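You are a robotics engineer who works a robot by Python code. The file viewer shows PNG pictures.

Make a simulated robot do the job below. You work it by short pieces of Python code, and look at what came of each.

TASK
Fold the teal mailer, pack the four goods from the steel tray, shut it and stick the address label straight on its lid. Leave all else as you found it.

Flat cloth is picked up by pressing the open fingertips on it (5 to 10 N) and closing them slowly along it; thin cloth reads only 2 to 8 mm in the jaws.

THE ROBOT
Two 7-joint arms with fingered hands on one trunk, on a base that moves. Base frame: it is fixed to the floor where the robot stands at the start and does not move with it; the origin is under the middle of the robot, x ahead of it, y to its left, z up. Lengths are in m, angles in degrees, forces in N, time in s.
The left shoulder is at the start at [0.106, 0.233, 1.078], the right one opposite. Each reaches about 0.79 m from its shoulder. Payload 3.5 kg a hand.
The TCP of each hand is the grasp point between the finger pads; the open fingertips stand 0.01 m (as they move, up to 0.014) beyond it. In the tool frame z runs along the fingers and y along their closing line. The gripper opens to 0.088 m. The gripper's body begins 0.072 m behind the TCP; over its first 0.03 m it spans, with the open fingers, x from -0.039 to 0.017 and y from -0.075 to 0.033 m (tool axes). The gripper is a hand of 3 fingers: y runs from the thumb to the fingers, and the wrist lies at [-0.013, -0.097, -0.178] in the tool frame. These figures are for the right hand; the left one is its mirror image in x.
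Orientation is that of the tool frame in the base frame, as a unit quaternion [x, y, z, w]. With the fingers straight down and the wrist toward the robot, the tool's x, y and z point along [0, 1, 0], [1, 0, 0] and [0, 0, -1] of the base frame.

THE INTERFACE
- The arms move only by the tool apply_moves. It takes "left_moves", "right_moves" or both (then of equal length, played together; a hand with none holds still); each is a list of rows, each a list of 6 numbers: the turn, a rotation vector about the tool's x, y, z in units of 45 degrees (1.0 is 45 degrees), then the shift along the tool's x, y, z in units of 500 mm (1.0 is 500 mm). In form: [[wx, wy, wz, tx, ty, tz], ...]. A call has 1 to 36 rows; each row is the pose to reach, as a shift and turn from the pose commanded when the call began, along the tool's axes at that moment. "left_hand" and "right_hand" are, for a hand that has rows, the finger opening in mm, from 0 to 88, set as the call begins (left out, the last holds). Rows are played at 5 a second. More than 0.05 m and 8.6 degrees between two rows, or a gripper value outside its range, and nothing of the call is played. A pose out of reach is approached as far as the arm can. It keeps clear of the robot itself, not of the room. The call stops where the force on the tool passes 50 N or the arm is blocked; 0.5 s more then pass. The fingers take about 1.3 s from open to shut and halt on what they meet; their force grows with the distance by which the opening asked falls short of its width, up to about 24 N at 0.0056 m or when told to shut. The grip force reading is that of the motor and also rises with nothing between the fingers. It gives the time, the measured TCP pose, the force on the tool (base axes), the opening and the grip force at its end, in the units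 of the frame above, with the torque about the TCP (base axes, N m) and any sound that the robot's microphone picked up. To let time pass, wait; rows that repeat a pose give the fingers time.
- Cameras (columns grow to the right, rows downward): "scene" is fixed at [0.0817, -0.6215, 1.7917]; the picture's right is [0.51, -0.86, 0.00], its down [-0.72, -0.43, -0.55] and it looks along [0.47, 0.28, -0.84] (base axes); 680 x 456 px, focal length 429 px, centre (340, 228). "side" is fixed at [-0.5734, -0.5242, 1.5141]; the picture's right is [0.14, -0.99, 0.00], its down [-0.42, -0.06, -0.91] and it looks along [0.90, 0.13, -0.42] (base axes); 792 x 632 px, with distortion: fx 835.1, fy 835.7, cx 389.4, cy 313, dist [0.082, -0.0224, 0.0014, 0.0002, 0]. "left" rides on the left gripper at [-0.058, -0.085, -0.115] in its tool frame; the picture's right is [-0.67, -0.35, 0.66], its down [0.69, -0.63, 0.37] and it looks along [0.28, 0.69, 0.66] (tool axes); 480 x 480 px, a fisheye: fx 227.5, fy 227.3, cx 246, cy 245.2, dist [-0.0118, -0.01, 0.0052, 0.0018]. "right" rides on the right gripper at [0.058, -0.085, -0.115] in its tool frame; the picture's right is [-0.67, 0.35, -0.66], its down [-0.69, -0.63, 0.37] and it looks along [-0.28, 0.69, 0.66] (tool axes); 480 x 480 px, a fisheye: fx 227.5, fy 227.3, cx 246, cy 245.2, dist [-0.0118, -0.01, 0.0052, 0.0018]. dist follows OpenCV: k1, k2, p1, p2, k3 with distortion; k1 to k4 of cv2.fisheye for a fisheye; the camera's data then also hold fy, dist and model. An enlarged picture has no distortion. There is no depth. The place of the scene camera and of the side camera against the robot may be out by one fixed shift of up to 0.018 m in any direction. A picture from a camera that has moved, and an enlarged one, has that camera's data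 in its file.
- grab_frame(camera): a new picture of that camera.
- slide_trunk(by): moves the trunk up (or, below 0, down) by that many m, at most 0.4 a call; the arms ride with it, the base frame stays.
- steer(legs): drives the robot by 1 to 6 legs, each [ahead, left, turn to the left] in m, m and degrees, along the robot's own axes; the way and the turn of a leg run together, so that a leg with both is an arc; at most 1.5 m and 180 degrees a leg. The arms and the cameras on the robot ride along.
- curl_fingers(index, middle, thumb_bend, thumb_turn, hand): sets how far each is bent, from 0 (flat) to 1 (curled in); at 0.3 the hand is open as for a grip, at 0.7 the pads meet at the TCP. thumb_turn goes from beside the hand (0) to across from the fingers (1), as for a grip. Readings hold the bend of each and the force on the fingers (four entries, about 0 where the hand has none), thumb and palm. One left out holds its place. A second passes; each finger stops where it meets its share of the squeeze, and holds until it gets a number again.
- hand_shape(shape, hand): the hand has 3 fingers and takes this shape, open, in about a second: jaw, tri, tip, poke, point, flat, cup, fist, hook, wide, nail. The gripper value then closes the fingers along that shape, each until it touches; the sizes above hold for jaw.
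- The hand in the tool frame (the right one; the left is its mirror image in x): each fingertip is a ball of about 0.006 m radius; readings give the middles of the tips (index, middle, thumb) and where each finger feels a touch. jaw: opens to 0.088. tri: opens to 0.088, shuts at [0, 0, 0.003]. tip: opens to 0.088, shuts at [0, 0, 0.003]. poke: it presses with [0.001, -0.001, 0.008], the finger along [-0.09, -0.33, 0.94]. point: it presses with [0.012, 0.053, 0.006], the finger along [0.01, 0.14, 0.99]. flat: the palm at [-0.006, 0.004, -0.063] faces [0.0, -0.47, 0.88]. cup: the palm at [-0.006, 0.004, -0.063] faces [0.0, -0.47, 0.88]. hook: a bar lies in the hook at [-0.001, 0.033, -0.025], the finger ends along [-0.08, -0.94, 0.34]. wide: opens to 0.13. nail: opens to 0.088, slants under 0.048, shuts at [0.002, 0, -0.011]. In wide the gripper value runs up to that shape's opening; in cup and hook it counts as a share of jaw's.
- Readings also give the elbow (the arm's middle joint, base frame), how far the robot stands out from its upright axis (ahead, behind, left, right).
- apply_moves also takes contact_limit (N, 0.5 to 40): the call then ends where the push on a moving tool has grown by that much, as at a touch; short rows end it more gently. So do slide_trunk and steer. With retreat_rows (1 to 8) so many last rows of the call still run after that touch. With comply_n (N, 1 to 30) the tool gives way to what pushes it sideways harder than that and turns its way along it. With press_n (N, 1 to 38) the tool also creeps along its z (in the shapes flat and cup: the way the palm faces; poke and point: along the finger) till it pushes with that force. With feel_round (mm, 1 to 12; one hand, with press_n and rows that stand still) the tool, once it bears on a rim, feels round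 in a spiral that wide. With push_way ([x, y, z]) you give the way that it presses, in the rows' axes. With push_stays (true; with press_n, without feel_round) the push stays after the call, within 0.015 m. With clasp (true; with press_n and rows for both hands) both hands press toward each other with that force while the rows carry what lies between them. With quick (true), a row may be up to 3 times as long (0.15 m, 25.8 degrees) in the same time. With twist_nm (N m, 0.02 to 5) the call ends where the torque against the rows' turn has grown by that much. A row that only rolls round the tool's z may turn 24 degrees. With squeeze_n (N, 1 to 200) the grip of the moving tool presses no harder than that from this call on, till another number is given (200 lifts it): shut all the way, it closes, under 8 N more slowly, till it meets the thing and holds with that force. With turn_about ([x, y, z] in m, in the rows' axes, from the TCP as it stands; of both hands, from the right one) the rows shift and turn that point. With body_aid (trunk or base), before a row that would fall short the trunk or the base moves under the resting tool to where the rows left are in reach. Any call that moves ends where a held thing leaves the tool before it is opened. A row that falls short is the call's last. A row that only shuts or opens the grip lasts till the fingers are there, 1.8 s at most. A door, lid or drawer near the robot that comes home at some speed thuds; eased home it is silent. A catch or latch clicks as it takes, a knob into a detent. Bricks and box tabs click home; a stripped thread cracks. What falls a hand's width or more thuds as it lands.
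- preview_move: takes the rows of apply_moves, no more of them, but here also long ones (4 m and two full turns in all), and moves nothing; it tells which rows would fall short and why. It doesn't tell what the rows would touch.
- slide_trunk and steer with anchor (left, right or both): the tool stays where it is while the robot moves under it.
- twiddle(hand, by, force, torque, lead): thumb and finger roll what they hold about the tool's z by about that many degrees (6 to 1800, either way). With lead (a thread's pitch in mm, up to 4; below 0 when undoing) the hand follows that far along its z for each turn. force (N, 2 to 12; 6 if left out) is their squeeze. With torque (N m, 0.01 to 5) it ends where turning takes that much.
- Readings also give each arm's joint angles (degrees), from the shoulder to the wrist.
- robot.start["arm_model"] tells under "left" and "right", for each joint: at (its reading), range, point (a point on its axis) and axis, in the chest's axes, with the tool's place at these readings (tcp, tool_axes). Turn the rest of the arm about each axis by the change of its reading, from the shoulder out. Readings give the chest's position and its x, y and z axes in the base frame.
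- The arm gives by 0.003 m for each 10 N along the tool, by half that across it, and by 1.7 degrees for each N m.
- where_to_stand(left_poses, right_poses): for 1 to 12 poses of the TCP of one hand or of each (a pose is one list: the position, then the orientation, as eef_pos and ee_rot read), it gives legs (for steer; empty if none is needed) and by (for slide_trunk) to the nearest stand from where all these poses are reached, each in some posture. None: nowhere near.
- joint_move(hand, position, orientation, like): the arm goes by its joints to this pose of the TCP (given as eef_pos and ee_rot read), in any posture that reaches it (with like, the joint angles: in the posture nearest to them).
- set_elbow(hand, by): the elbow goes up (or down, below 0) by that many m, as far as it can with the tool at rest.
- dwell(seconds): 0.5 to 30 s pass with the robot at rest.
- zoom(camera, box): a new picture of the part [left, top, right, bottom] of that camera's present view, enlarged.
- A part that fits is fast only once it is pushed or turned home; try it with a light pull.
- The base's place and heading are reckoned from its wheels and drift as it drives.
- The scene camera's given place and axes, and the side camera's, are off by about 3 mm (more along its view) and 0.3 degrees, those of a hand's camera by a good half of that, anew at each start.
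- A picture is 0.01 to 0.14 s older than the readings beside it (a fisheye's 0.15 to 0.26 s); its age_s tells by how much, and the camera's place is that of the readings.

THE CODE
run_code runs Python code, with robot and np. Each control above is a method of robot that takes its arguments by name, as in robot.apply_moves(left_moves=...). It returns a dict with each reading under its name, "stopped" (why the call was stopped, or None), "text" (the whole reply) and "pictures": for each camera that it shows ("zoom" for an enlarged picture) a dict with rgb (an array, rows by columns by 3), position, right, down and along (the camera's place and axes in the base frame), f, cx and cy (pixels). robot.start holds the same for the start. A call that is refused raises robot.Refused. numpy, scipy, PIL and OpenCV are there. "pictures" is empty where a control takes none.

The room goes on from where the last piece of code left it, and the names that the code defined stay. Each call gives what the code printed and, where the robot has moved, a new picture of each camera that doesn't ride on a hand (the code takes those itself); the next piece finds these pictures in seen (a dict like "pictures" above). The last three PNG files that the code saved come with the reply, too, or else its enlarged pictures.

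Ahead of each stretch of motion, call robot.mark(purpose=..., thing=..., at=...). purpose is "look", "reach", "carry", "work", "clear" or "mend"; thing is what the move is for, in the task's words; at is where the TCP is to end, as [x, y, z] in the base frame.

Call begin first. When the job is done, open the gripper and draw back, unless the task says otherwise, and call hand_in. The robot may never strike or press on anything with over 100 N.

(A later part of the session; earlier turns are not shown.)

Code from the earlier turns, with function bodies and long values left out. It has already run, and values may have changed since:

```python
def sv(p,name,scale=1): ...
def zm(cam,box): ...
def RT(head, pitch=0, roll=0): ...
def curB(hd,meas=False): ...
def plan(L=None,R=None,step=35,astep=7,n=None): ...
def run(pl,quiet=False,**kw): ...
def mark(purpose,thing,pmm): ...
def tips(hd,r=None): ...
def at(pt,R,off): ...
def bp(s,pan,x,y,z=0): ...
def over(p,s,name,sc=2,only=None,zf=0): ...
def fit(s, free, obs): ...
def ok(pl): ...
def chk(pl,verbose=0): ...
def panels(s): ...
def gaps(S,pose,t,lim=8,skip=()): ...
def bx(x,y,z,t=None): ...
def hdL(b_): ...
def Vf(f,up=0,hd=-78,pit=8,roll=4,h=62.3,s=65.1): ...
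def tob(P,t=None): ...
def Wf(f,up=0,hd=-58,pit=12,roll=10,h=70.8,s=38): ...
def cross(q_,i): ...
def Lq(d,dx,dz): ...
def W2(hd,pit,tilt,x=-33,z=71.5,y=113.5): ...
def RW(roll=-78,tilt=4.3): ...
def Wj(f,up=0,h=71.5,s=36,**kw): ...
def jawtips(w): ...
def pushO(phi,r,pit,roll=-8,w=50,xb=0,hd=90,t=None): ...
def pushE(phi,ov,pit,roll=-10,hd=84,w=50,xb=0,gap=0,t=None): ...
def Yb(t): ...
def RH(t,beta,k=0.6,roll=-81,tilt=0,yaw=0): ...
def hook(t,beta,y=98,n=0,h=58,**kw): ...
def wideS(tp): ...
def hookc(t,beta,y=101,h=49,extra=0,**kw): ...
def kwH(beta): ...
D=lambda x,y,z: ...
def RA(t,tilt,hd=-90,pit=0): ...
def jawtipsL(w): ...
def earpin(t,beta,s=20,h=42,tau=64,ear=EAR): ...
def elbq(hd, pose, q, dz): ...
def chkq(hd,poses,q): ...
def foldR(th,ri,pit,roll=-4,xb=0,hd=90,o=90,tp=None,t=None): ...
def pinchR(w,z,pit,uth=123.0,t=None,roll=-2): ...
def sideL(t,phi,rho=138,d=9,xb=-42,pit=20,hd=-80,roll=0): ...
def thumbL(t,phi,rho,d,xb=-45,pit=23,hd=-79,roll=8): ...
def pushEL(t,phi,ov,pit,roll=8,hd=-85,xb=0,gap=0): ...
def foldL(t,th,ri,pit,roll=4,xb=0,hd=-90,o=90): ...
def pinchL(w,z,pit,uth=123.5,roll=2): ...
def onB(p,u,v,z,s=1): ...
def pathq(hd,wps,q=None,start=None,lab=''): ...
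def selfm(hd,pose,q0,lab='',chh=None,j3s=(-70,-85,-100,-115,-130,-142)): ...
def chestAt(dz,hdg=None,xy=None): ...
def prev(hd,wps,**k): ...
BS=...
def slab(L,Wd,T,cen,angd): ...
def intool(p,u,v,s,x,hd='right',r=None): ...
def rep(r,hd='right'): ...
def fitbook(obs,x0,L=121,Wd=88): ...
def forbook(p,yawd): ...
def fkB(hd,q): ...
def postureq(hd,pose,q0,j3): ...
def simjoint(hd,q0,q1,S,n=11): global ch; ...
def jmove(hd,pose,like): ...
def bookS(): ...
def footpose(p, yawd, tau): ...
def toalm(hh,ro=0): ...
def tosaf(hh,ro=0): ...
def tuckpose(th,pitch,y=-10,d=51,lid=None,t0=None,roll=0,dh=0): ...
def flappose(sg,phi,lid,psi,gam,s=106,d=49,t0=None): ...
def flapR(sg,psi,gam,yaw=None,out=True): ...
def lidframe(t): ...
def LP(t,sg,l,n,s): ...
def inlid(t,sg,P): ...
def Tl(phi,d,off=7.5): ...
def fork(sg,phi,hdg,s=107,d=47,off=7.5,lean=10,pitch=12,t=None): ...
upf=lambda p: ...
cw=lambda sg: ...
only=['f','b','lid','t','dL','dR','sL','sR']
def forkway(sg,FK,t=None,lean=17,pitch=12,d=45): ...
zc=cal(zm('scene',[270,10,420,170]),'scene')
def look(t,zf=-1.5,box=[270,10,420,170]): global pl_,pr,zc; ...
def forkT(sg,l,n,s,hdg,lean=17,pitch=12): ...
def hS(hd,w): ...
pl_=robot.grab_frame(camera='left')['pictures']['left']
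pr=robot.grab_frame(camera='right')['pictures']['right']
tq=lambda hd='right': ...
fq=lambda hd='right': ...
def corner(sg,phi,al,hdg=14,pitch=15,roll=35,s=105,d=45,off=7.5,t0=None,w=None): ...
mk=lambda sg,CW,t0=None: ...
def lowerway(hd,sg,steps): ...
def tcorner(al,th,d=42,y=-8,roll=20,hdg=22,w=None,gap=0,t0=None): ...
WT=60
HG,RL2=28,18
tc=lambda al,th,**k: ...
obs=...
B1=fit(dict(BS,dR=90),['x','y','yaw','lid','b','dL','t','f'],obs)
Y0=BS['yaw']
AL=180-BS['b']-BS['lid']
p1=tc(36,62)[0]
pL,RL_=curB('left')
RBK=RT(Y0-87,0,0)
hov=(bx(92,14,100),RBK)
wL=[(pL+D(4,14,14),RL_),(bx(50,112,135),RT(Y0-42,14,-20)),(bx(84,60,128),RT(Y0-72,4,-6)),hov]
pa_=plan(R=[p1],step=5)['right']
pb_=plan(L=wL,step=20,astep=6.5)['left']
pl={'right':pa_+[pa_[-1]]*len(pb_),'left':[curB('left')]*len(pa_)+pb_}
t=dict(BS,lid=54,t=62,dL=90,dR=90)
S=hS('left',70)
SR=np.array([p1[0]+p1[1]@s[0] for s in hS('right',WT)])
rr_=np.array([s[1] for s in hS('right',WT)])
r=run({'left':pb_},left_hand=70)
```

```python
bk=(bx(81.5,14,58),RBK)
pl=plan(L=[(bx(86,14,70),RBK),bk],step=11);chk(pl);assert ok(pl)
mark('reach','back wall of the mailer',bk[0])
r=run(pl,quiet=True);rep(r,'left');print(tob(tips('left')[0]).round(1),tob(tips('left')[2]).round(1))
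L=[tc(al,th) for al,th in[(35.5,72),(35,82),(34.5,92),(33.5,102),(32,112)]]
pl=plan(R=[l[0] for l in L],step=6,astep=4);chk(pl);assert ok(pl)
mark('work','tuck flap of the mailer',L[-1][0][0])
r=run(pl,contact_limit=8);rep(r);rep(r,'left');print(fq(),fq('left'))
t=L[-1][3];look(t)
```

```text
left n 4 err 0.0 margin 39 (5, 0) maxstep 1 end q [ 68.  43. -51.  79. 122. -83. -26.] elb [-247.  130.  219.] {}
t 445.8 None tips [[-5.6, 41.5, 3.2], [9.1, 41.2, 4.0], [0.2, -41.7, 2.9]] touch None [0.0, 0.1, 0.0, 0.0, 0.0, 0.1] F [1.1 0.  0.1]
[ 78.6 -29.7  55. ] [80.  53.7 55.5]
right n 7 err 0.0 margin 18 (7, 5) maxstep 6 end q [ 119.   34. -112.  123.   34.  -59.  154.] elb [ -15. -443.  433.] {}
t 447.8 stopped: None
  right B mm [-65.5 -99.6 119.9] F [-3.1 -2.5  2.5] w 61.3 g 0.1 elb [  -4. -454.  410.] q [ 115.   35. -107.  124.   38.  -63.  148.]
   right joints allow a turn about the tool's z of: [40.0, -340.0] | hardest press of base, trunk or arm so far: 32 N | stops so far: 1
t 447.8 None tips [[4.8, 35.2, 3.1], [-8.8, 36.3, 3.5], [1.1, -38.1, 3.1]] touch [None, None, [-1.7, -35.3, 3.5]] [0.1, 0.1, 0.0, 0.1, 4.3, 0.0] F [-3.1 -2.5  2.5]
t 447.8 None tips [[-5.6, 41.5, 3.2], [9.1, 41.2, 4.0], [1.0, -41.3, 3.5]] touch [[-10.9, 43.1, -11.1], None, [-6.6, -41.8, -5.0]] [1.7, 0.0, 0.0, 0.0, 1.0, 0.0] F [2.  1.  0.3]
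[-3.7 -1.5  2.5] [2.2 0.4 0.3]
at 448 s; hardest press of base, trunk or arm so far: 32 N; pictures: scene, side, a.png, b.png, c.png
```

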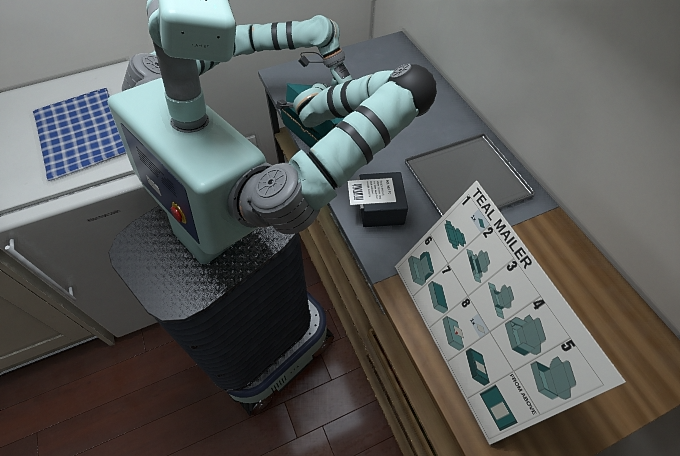

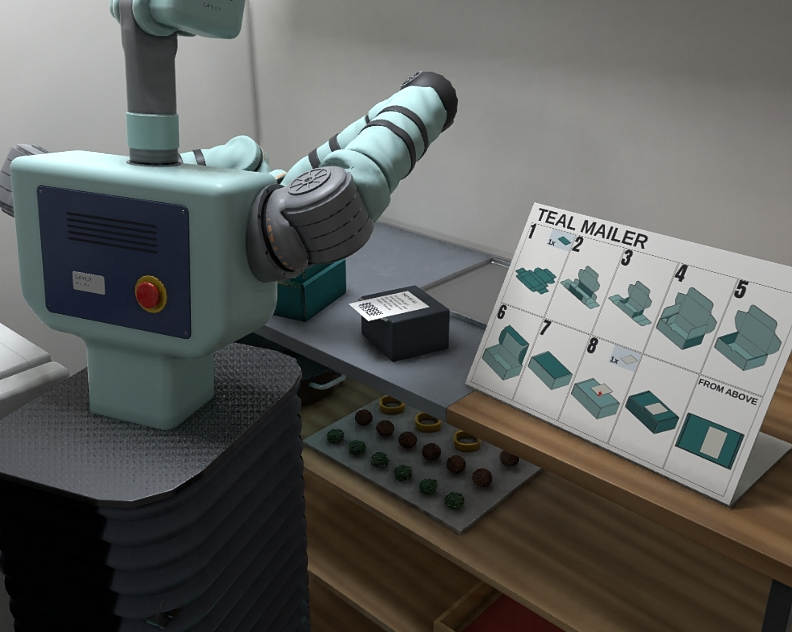

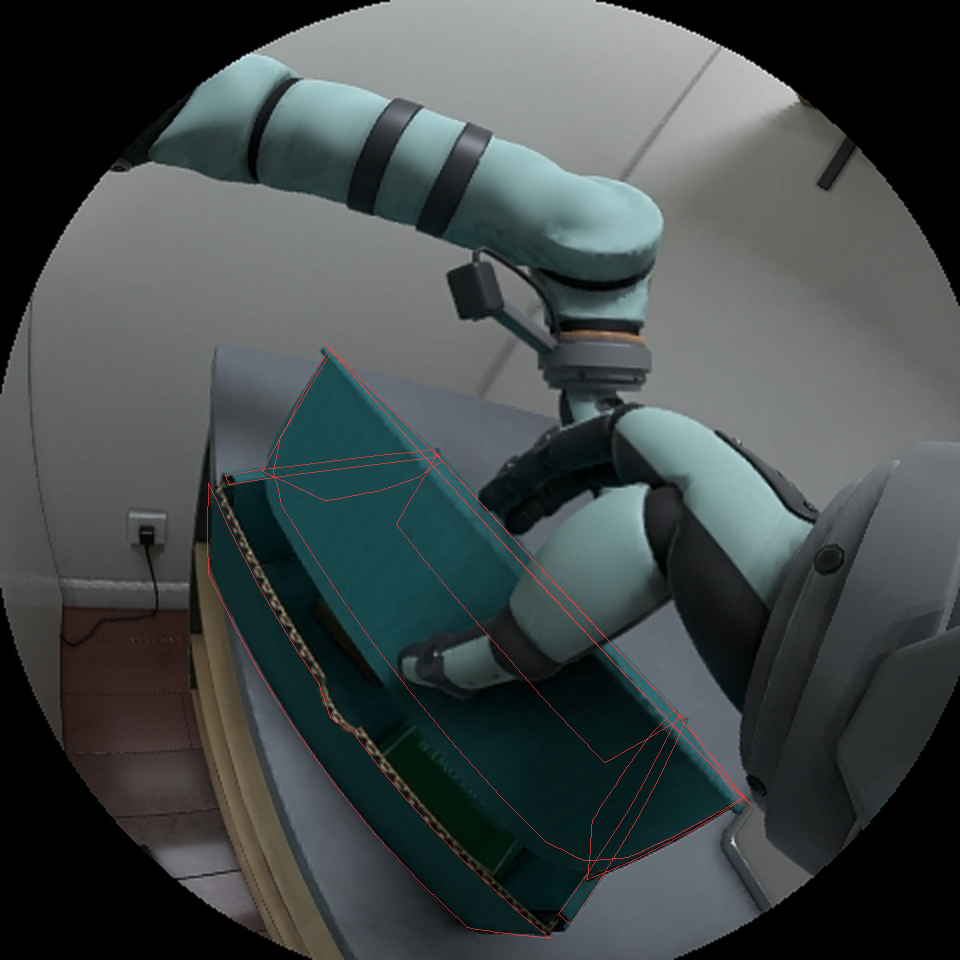

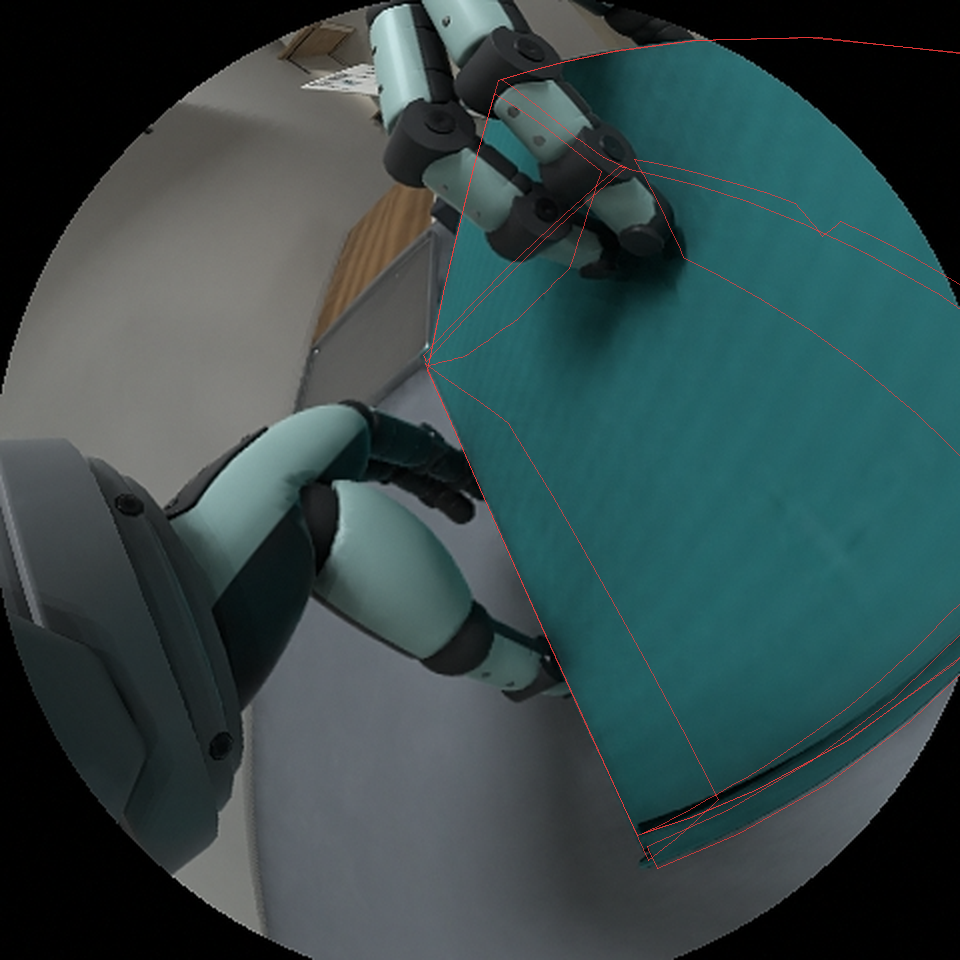

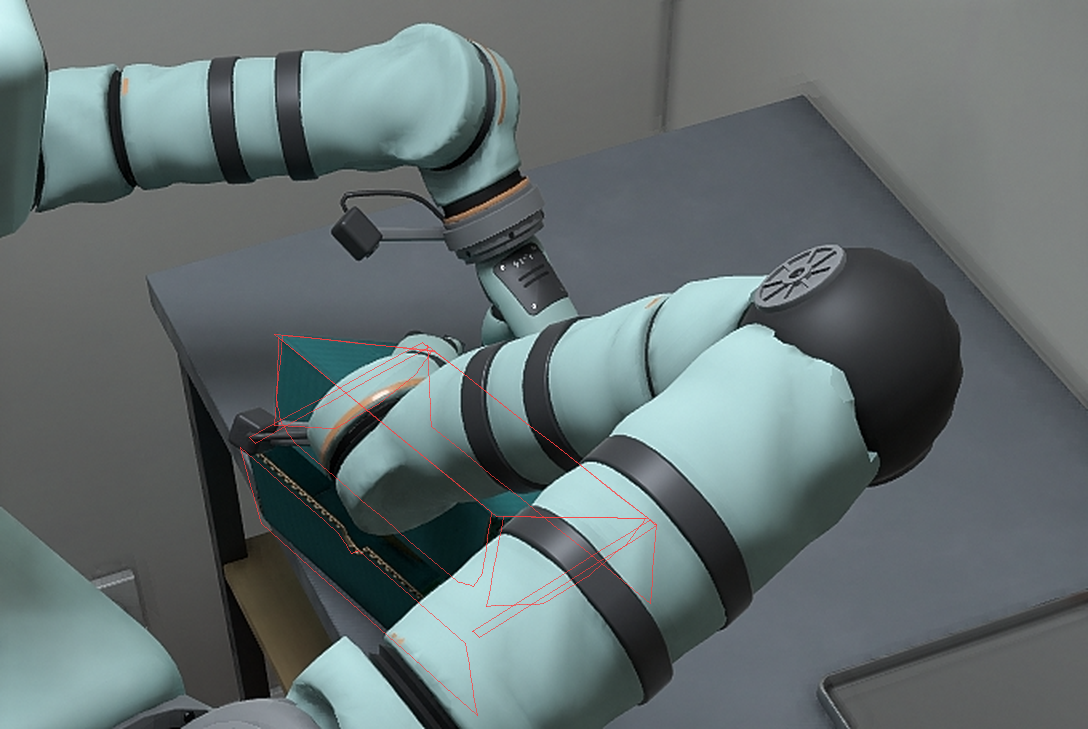

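```python
zr=zm('right',[90,200,330,480]);sv(zr,'c.png',2)
obs=[(pr,2,'lid',288.5,-105.5,-1.5,739,809),(pr,2,'lid',288.5,105.5,-1.5,324,350),(pr,2,'t',352,81,-1.5,276,516),(pr,2,'t',332,101,-1.5,274,440),(pr,2,'t',332,-101,-1.5,625,860),(pr,2,'f',-144.5,113,-1.5,218,485),(pr,2,'f',-144.5,-113,-1.5,551,928),(pr,2,'f',-134,0,-1.5,330,712),
(pl_,2,'lid',142.5,105.5,-3,637,824),(pl_,2,'lid',142.5,-105.5,-3,428,362),(zc,1.6,'lid',288.5,105.5,-1.5,278,337)]
B1=fit(dict(t),['x','y','yaw','lid','t','f'],obs)
print(180-B1['b']-B1['lid'],'tip',tob(bp(B1,'t',352,0,-3),B1).round(1),'wall top inner',tob(bp(B1,'f',-144.5,0,0),B1).round(1))
over(pr,B1,'a.png',2,only=['t','f','lid'],zf=-1.5)
T=panels(B1)['t'][0];print([inlid(B1,-1,x) for x in tips('right')],(np.linalg.inv(T)@np.append(tips('right')[2],1)).round(1))
```

```text
{'x': -30.4, 'y': -97.8, 'yaw': 16.0, 'lid': 58.8, 't': 110.3, 'f': 87.5} res [2.9 1.8 3.  1.3 2.6 1.5 2.7 2.5 2.9 2.3 2.5]
31.200000000000003 tip [-64.4   0.   83.6] wall top inner [-76.1  -0.   71.5]
[array([-134.6,   -8.4,   99.7]), array([-124.4,   -9.2,   90.6]), array([-98.3,  41.8, 139. ])] [330.2  -7.2  -9.4   1. ]
at 448 s; hardest press of base, trunk or arm so far: 32 N; pictures: c.png, a.png
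```

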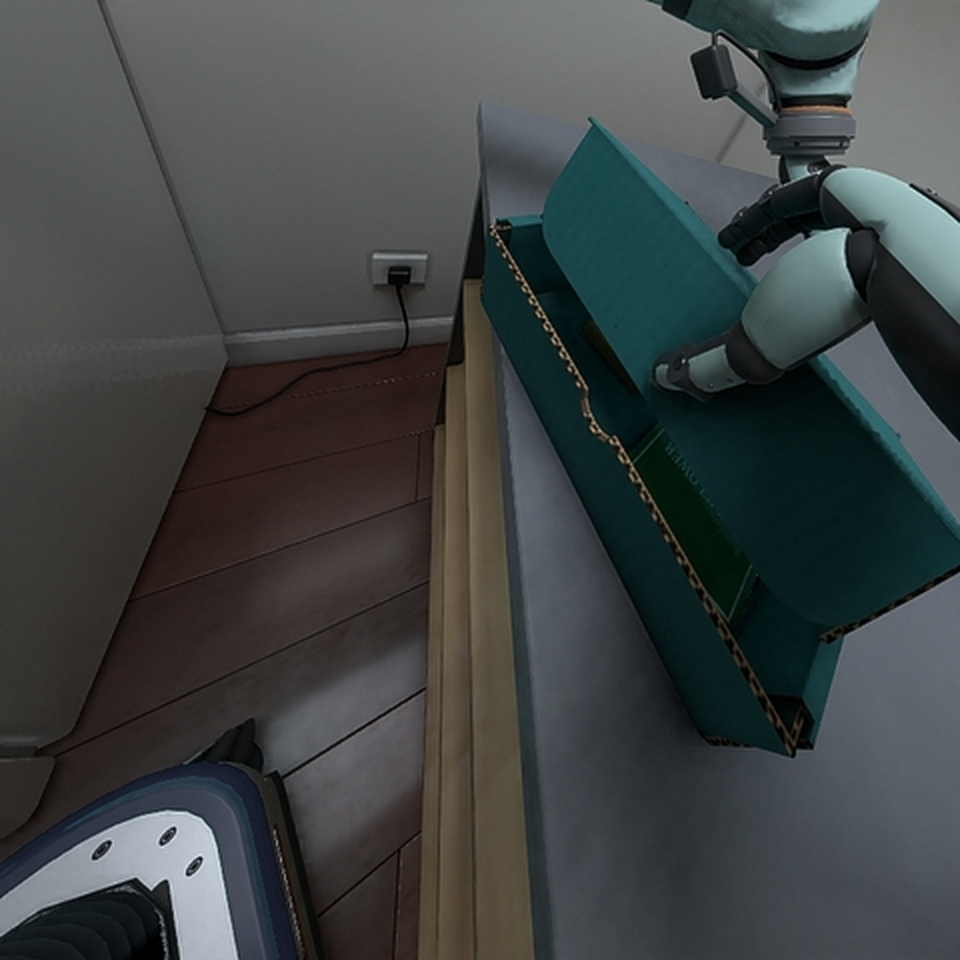

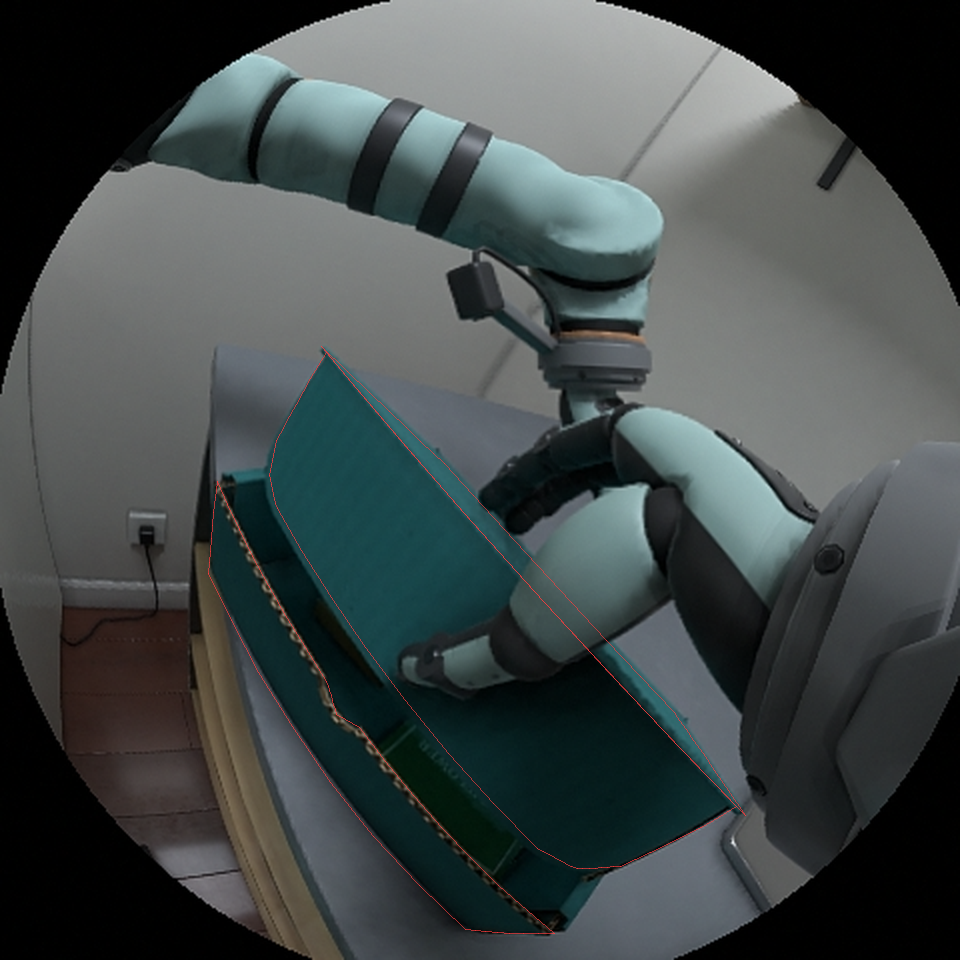

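```python
L=[tc(al,th) for al,th in[(28,110.5),(25,108.5),(21.5,105)]]
for l in L: print(tob(l[0][0]).round(),l[1],l[2],gaps(hS('right',WT),l[0],l[3],6),tob(bp(l[3],'t',352,0,-3)).round())
pl=plan(R=[l[0] for l in L],step=5,astep=3);chk(pl);assert ok(pl)
mark('work','lid and tuck flap of the mailer',L[-1][0][0])
r=run(pl,contact_limit=6);rep(r);rep(r,'left');print(fq(),fq('left'))
t=dict(B1,lid=68.5,t=104);look(t)
```

```text
[-39.   7. 113.] 20.75 91.5 {'lid:indexT': 0, 'lid:index': 5, 'lid:middleT': 0, 'lid:middle': 6, 't:thumbT': 0, 't:thumb': 2} [-65.  -0.  76.]
[-42.   6. 108.] 23.5 92.8 {'lid:indexT': 0, 'lid:index': 5, 'lid:middleT': 0, 'lid:middle': 6, 't:thumbT': 0, 't:thumb': 2} [-67.  -0.  69.]
[-46.   6. 101.] 26.75 95.1 {'lid:indexT': 0, 'lid:index': 6, 'lid:middleT': 0, 'lid:middle': 5, 't:thumbT': 0, 't:thumb': 2} [-71.   0.  61.]
right n 5 err 0.0 margin 17 (7, 4) maxstep 3 end q [ 106.   33. -107.  127.   26.  -78.  155.] elb [   8. -453.  362.] {}
t 449.3 stopped: None
  right B mm [ -75.8 -105.4  101.4] F [-1.9 -1.3  1.8] w 61.3 g 0.0 elb [  14. -468.  338.] q [  99.   34. -101.  128.   27.  -80.  149.]
   right joints allow a turn about the tool's z of: [70.0, -280.0] | hardest press of base, trunk or arm so far: 32 N | stops so far: 1
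t 449.3 None tips [[5.2, 35.8, 3.1], [-8.9, 36.8, 3.3], [-1.0, -35.4, 2.7]] touch [None, None, [-3.9, -32.9, 4.9]] [0.1, 0.3, 0.0, 0.0, 2.8, 0.0] F [-1.9 -1.3  1.8]
t 449.3 None tips [[-5.6, 41.5, 3.2], [9.1, 41.2, 4.0], [0.3, -42.1, 1.9]] touch [[-11.2, 41.7, -10.4], None, [-6.0, -42.8, -3.8]] [1.4, 0.0, 0.0, 0.0, 1.4, 0.0] F [3.1 2.  0.7]
[-2.2 -0.7  1.8] [3.5 1.1 0.7]
at 449 s; hardest press of base, trunk or arm so far: 32 N; pictures: scene, side, a.png, b.png, c.png
```

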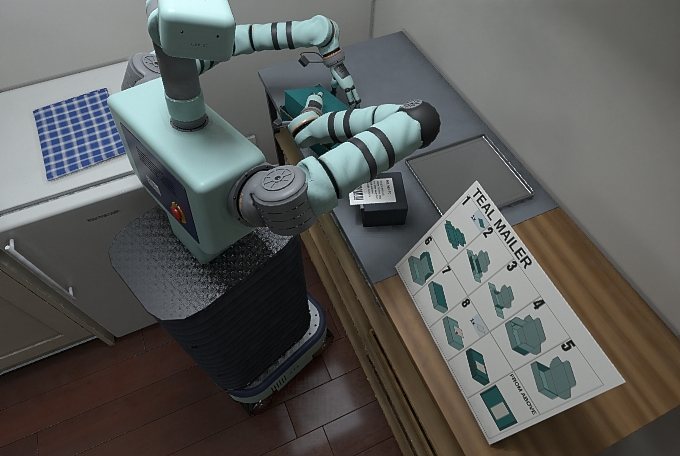

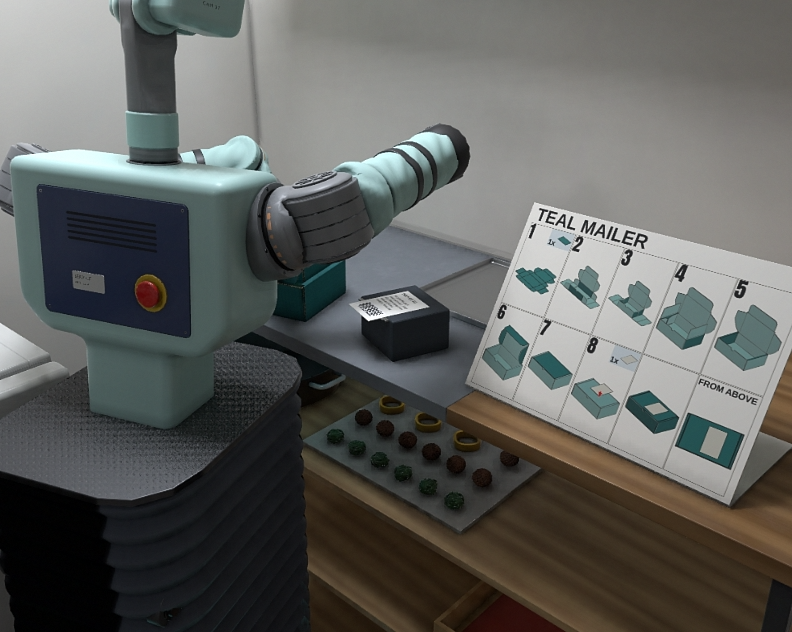

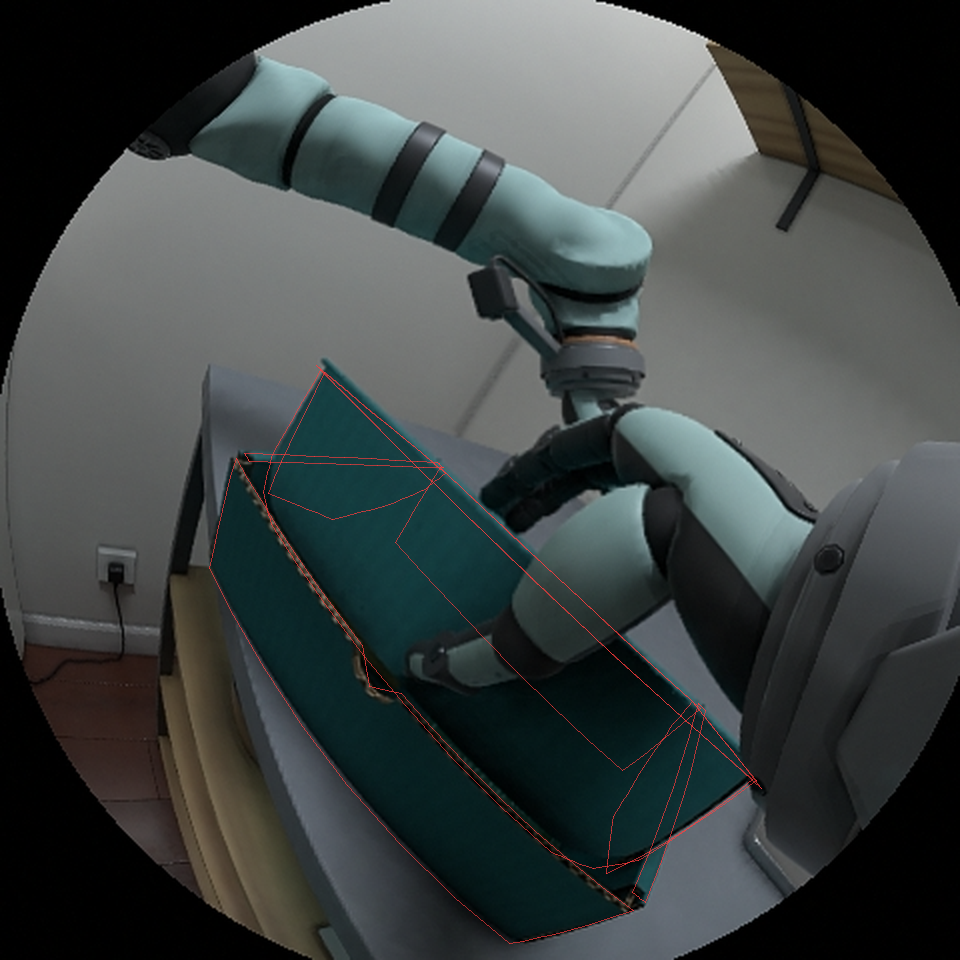

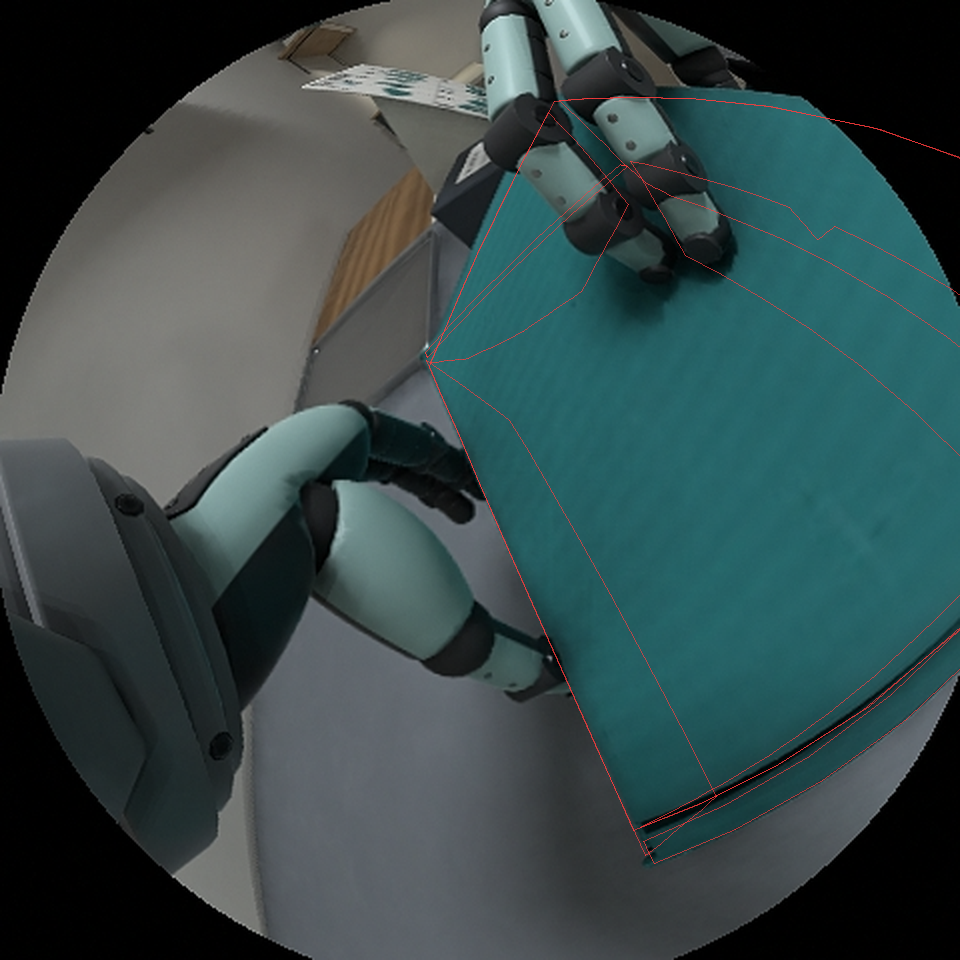

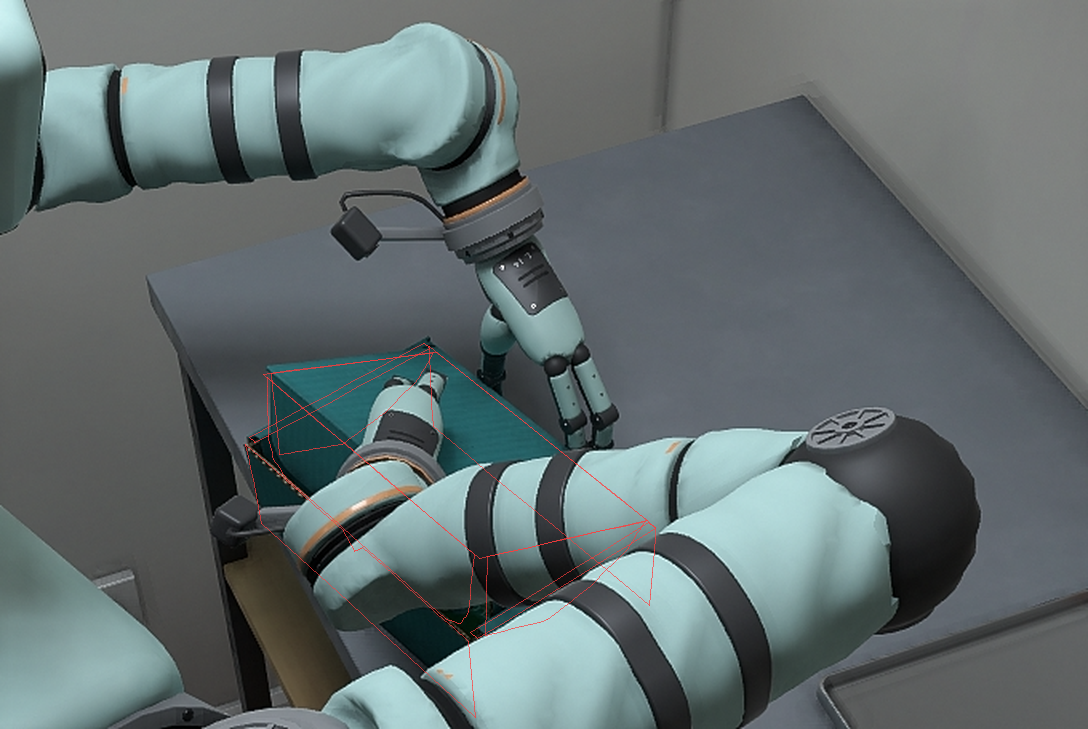

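```python
def fpress(al,s,pitch,y=20,w=WT,t0=None):
    t=dict(t0 or BS,dL=90,dR=90,t=90+al*.7);t['lid']=180-al-t['b'];R=RT(t['yaw']+HG,pitch,RL2);jt=jawtips(w)
    H,u,e,nn=lidframe(t);return at(H+u*s+e*y-nn*7.5,R,jt[1]),t
yF=tob(tips('right')[1])[1];print(yF)
L=[fpress(al,s,pi,yF) for al,s,pi in[(18.5,96,21),(14,103,15),(7,113,8),(1.5,120,3),(-1.5,122,1)]]
for ps,t in L: print(tob(ps[0]).round(),'T',tob(ps[0]+ps[1]@jawtips(WT)[2]).round(),gaps(hS('right',WT),ps,t,6))
pl=plan(R=[l[0] for l in L],step=4.5,astep=3);chk(pl);assert ok(pl)
mark('work','lid of the mailer',L[-1][0][0])
r=run(pl,contact_limit=8);rep(r);rep(r,'left');print(fq(),fq('left'),tob(tips('right')[0]),tob(tips('right')[1]))
t=dict(B1,lid=90,t=90);look(t)
```

```text
14.908895640963308
[-50.   4. 101.] T [-79. -10.  85.] {'lid:indexT': 1, 'lid:middleT': 0, 'lid:middle': 5, 't:thumbT': 4, 't:thumb': 6}
[-60.   4.  99.] T [-91. -11.  87.] {'lid:indexT': 2, 'lid:middleT': 0, 'lid:middle': 5}
[-73.   4.  93.] T [-105.  -12.   85.] {'lid:indexT': 3, 'lid:middleT': 0, 'lid:middle': 5}
[-82.   4.  85.] T [-114.  -12.   81.] {'lid:indexT': 4, 'lid:middleT': 0, 'lid:middle': 5}
[-84.   4.  80.] T [-116.  -12.   77.] {'lid:indexT': 4, 'lid:middleT': 0, 'lid:middle': 4}
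right n 12 err 0.0 margin 17 (4, 0) maxstep 4 end q [ 110.   32. -102.  122.   56.  -59.  137.] elb [  -1. -444.  387.] {}
t 452.5 stopped: stopped in row 12 (right hand): the force on the tool changed by as much as was asked; the commanded pose now lies on the row's line, as far along as the tool got
  right B mm [-107.5 -116.8   83.5] F [-0.6  1.2  4. ] w 59.0 g 0.0 elb [   1. -445.  386.] q [ 110.   33. -102.  124.   55.  -61.  138.]
   right joints allow a turn about the tool's z of: [50.0, -230.0] | hardest press of base, trunk or arm so far: 32 N | stops so far: 1 | stopped in row 12 (right hand): the force on the tool changed by as much as was asked; the commanded pose now lies on the row's line, as far along as the tool got
t 452.5 stopped in row 12 (right hand): the force on the tool changed by as much as was asked; the commanded pose now lies on the row's line, as far along as the tool got tips [[5.2, 35.8, 3.1], [-9.1, 34.6, 3.2], [-0.1, -35.6, 3.2]] touch [None, [-13.4, 34.3, 10.5], None] [0.0, 3.5, 0.0, 0.0, 0.0, 0.1] F [-0.6  1.2  4. ]
t 452.5 stopped in row 12 (right hand): the force on the tool changed by as much as was asked; the commanded pose now lies on the row's line, as far along as the tool got tips [[-5.6, 41.5, 3.2], [9.1, 41.2, 4.0], [0.3, -42.1, 1.9]] touch None [0.1, 0.0, 0.0, 0.1, 0.0, 0.0] F [-0.3  0.1  0. ]
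[-0.2  1.3  4. ] [-0.3  0.1  0. ] [-51.1158  24.9178  83.6754] [-45.6647  12.452   79.1115]
at 452 s; hardest press of base, trunk or arm so far: 32 N; pictures: scene, side, a.png, b.png, c.png
```

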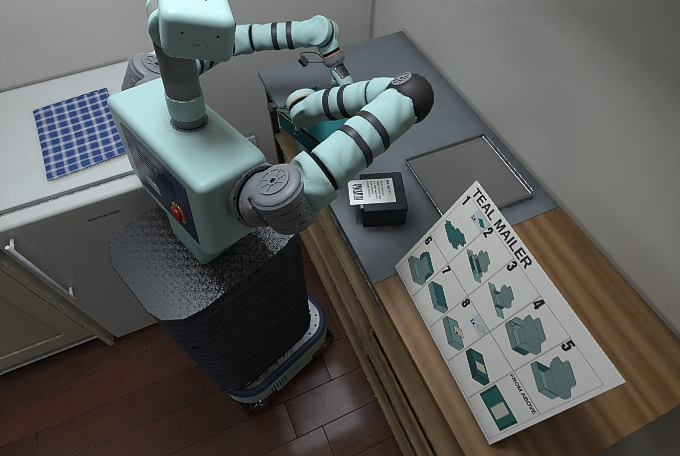

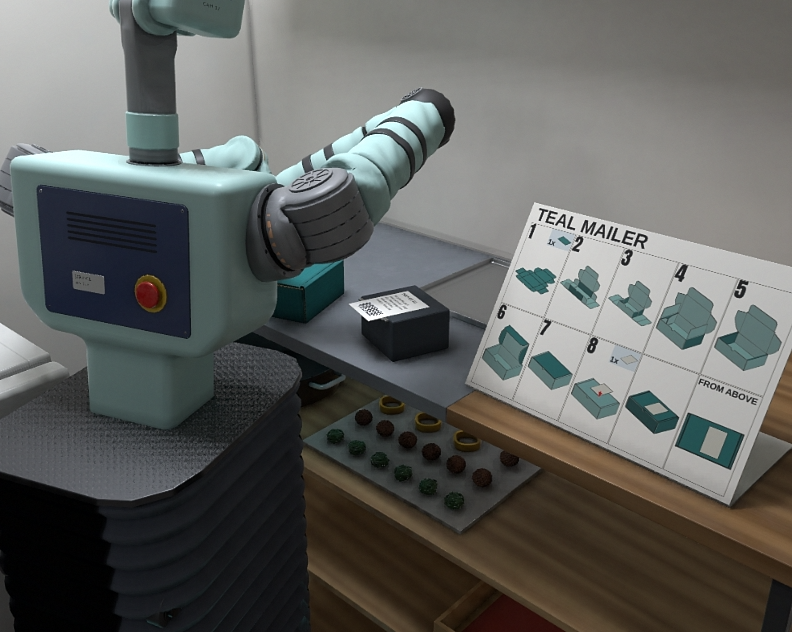

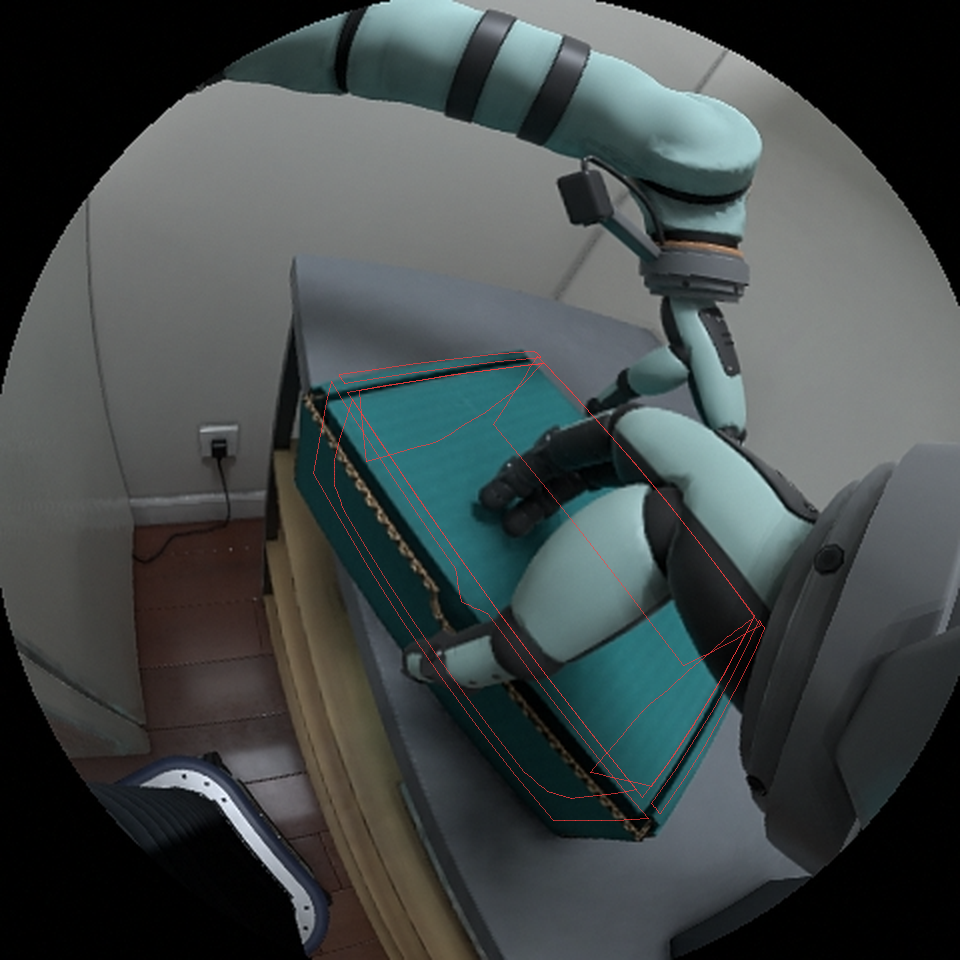

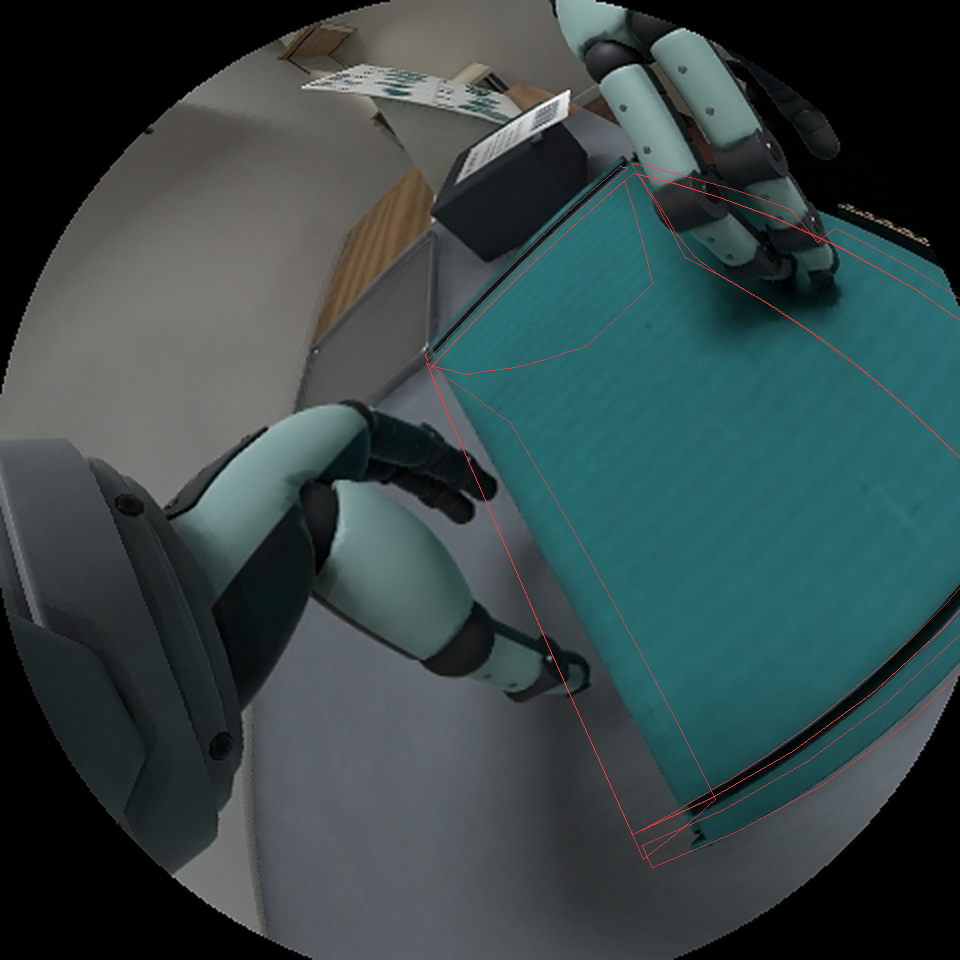

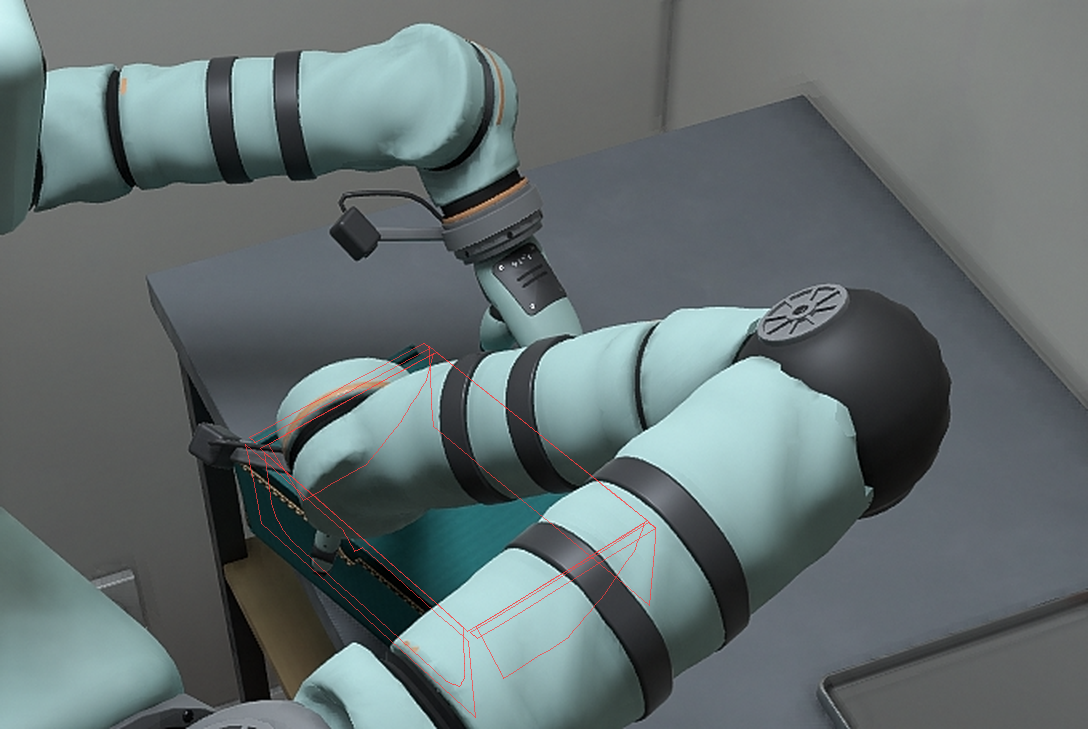

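```python
z1=zm('side',[335,265,465,370]);sv(z1,'a.png')
z2=zm('scene',[335,160,425,235]);sv(z2,'b.png')
z3=zm('left',[205,35,305,135]);sv(z3,'c.png',1.8)
```

```text
at 452 s; hardest press of base, trunk or arm so far: 32 N; pictures: a.png, b.png, c.png
```

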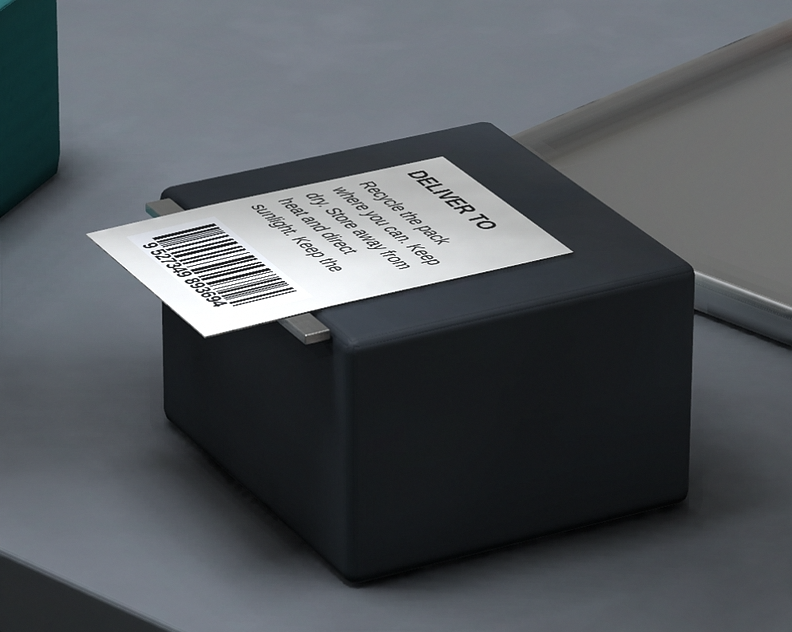

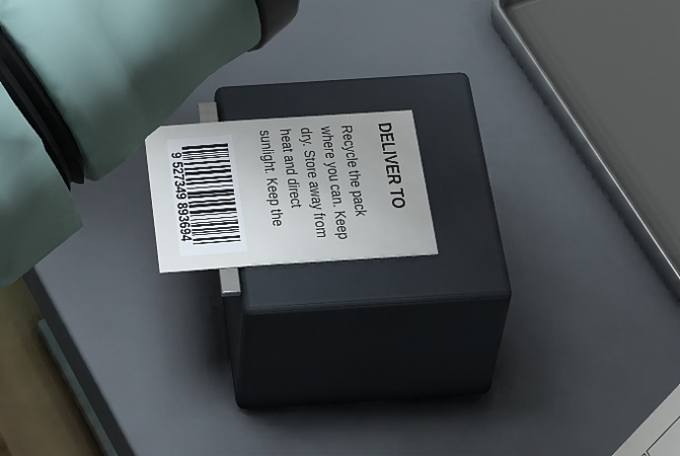

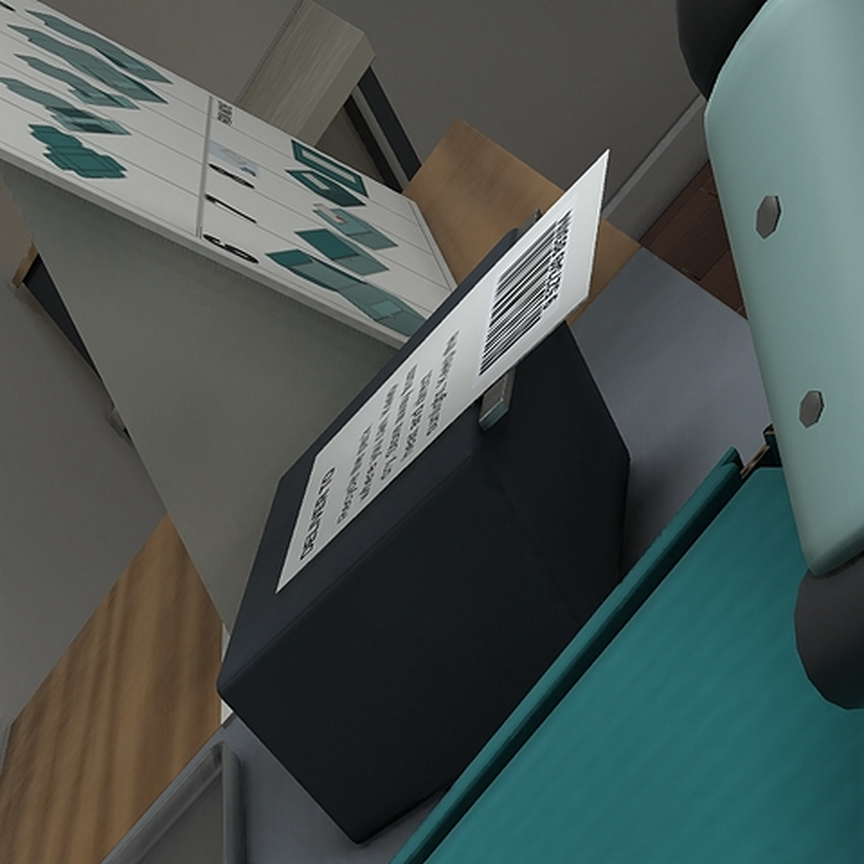

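```python
z4=zm('side',[560,320,770,490]);sv(z4,'a.png',1.3)
z5=zm('scene',[430,290,540,445]);sv(z5,'b.png',1.6)
```

```text
at 452 s; hardest press of base, trunk or arm so far: 32 N; pictures: a.png, b.png
```

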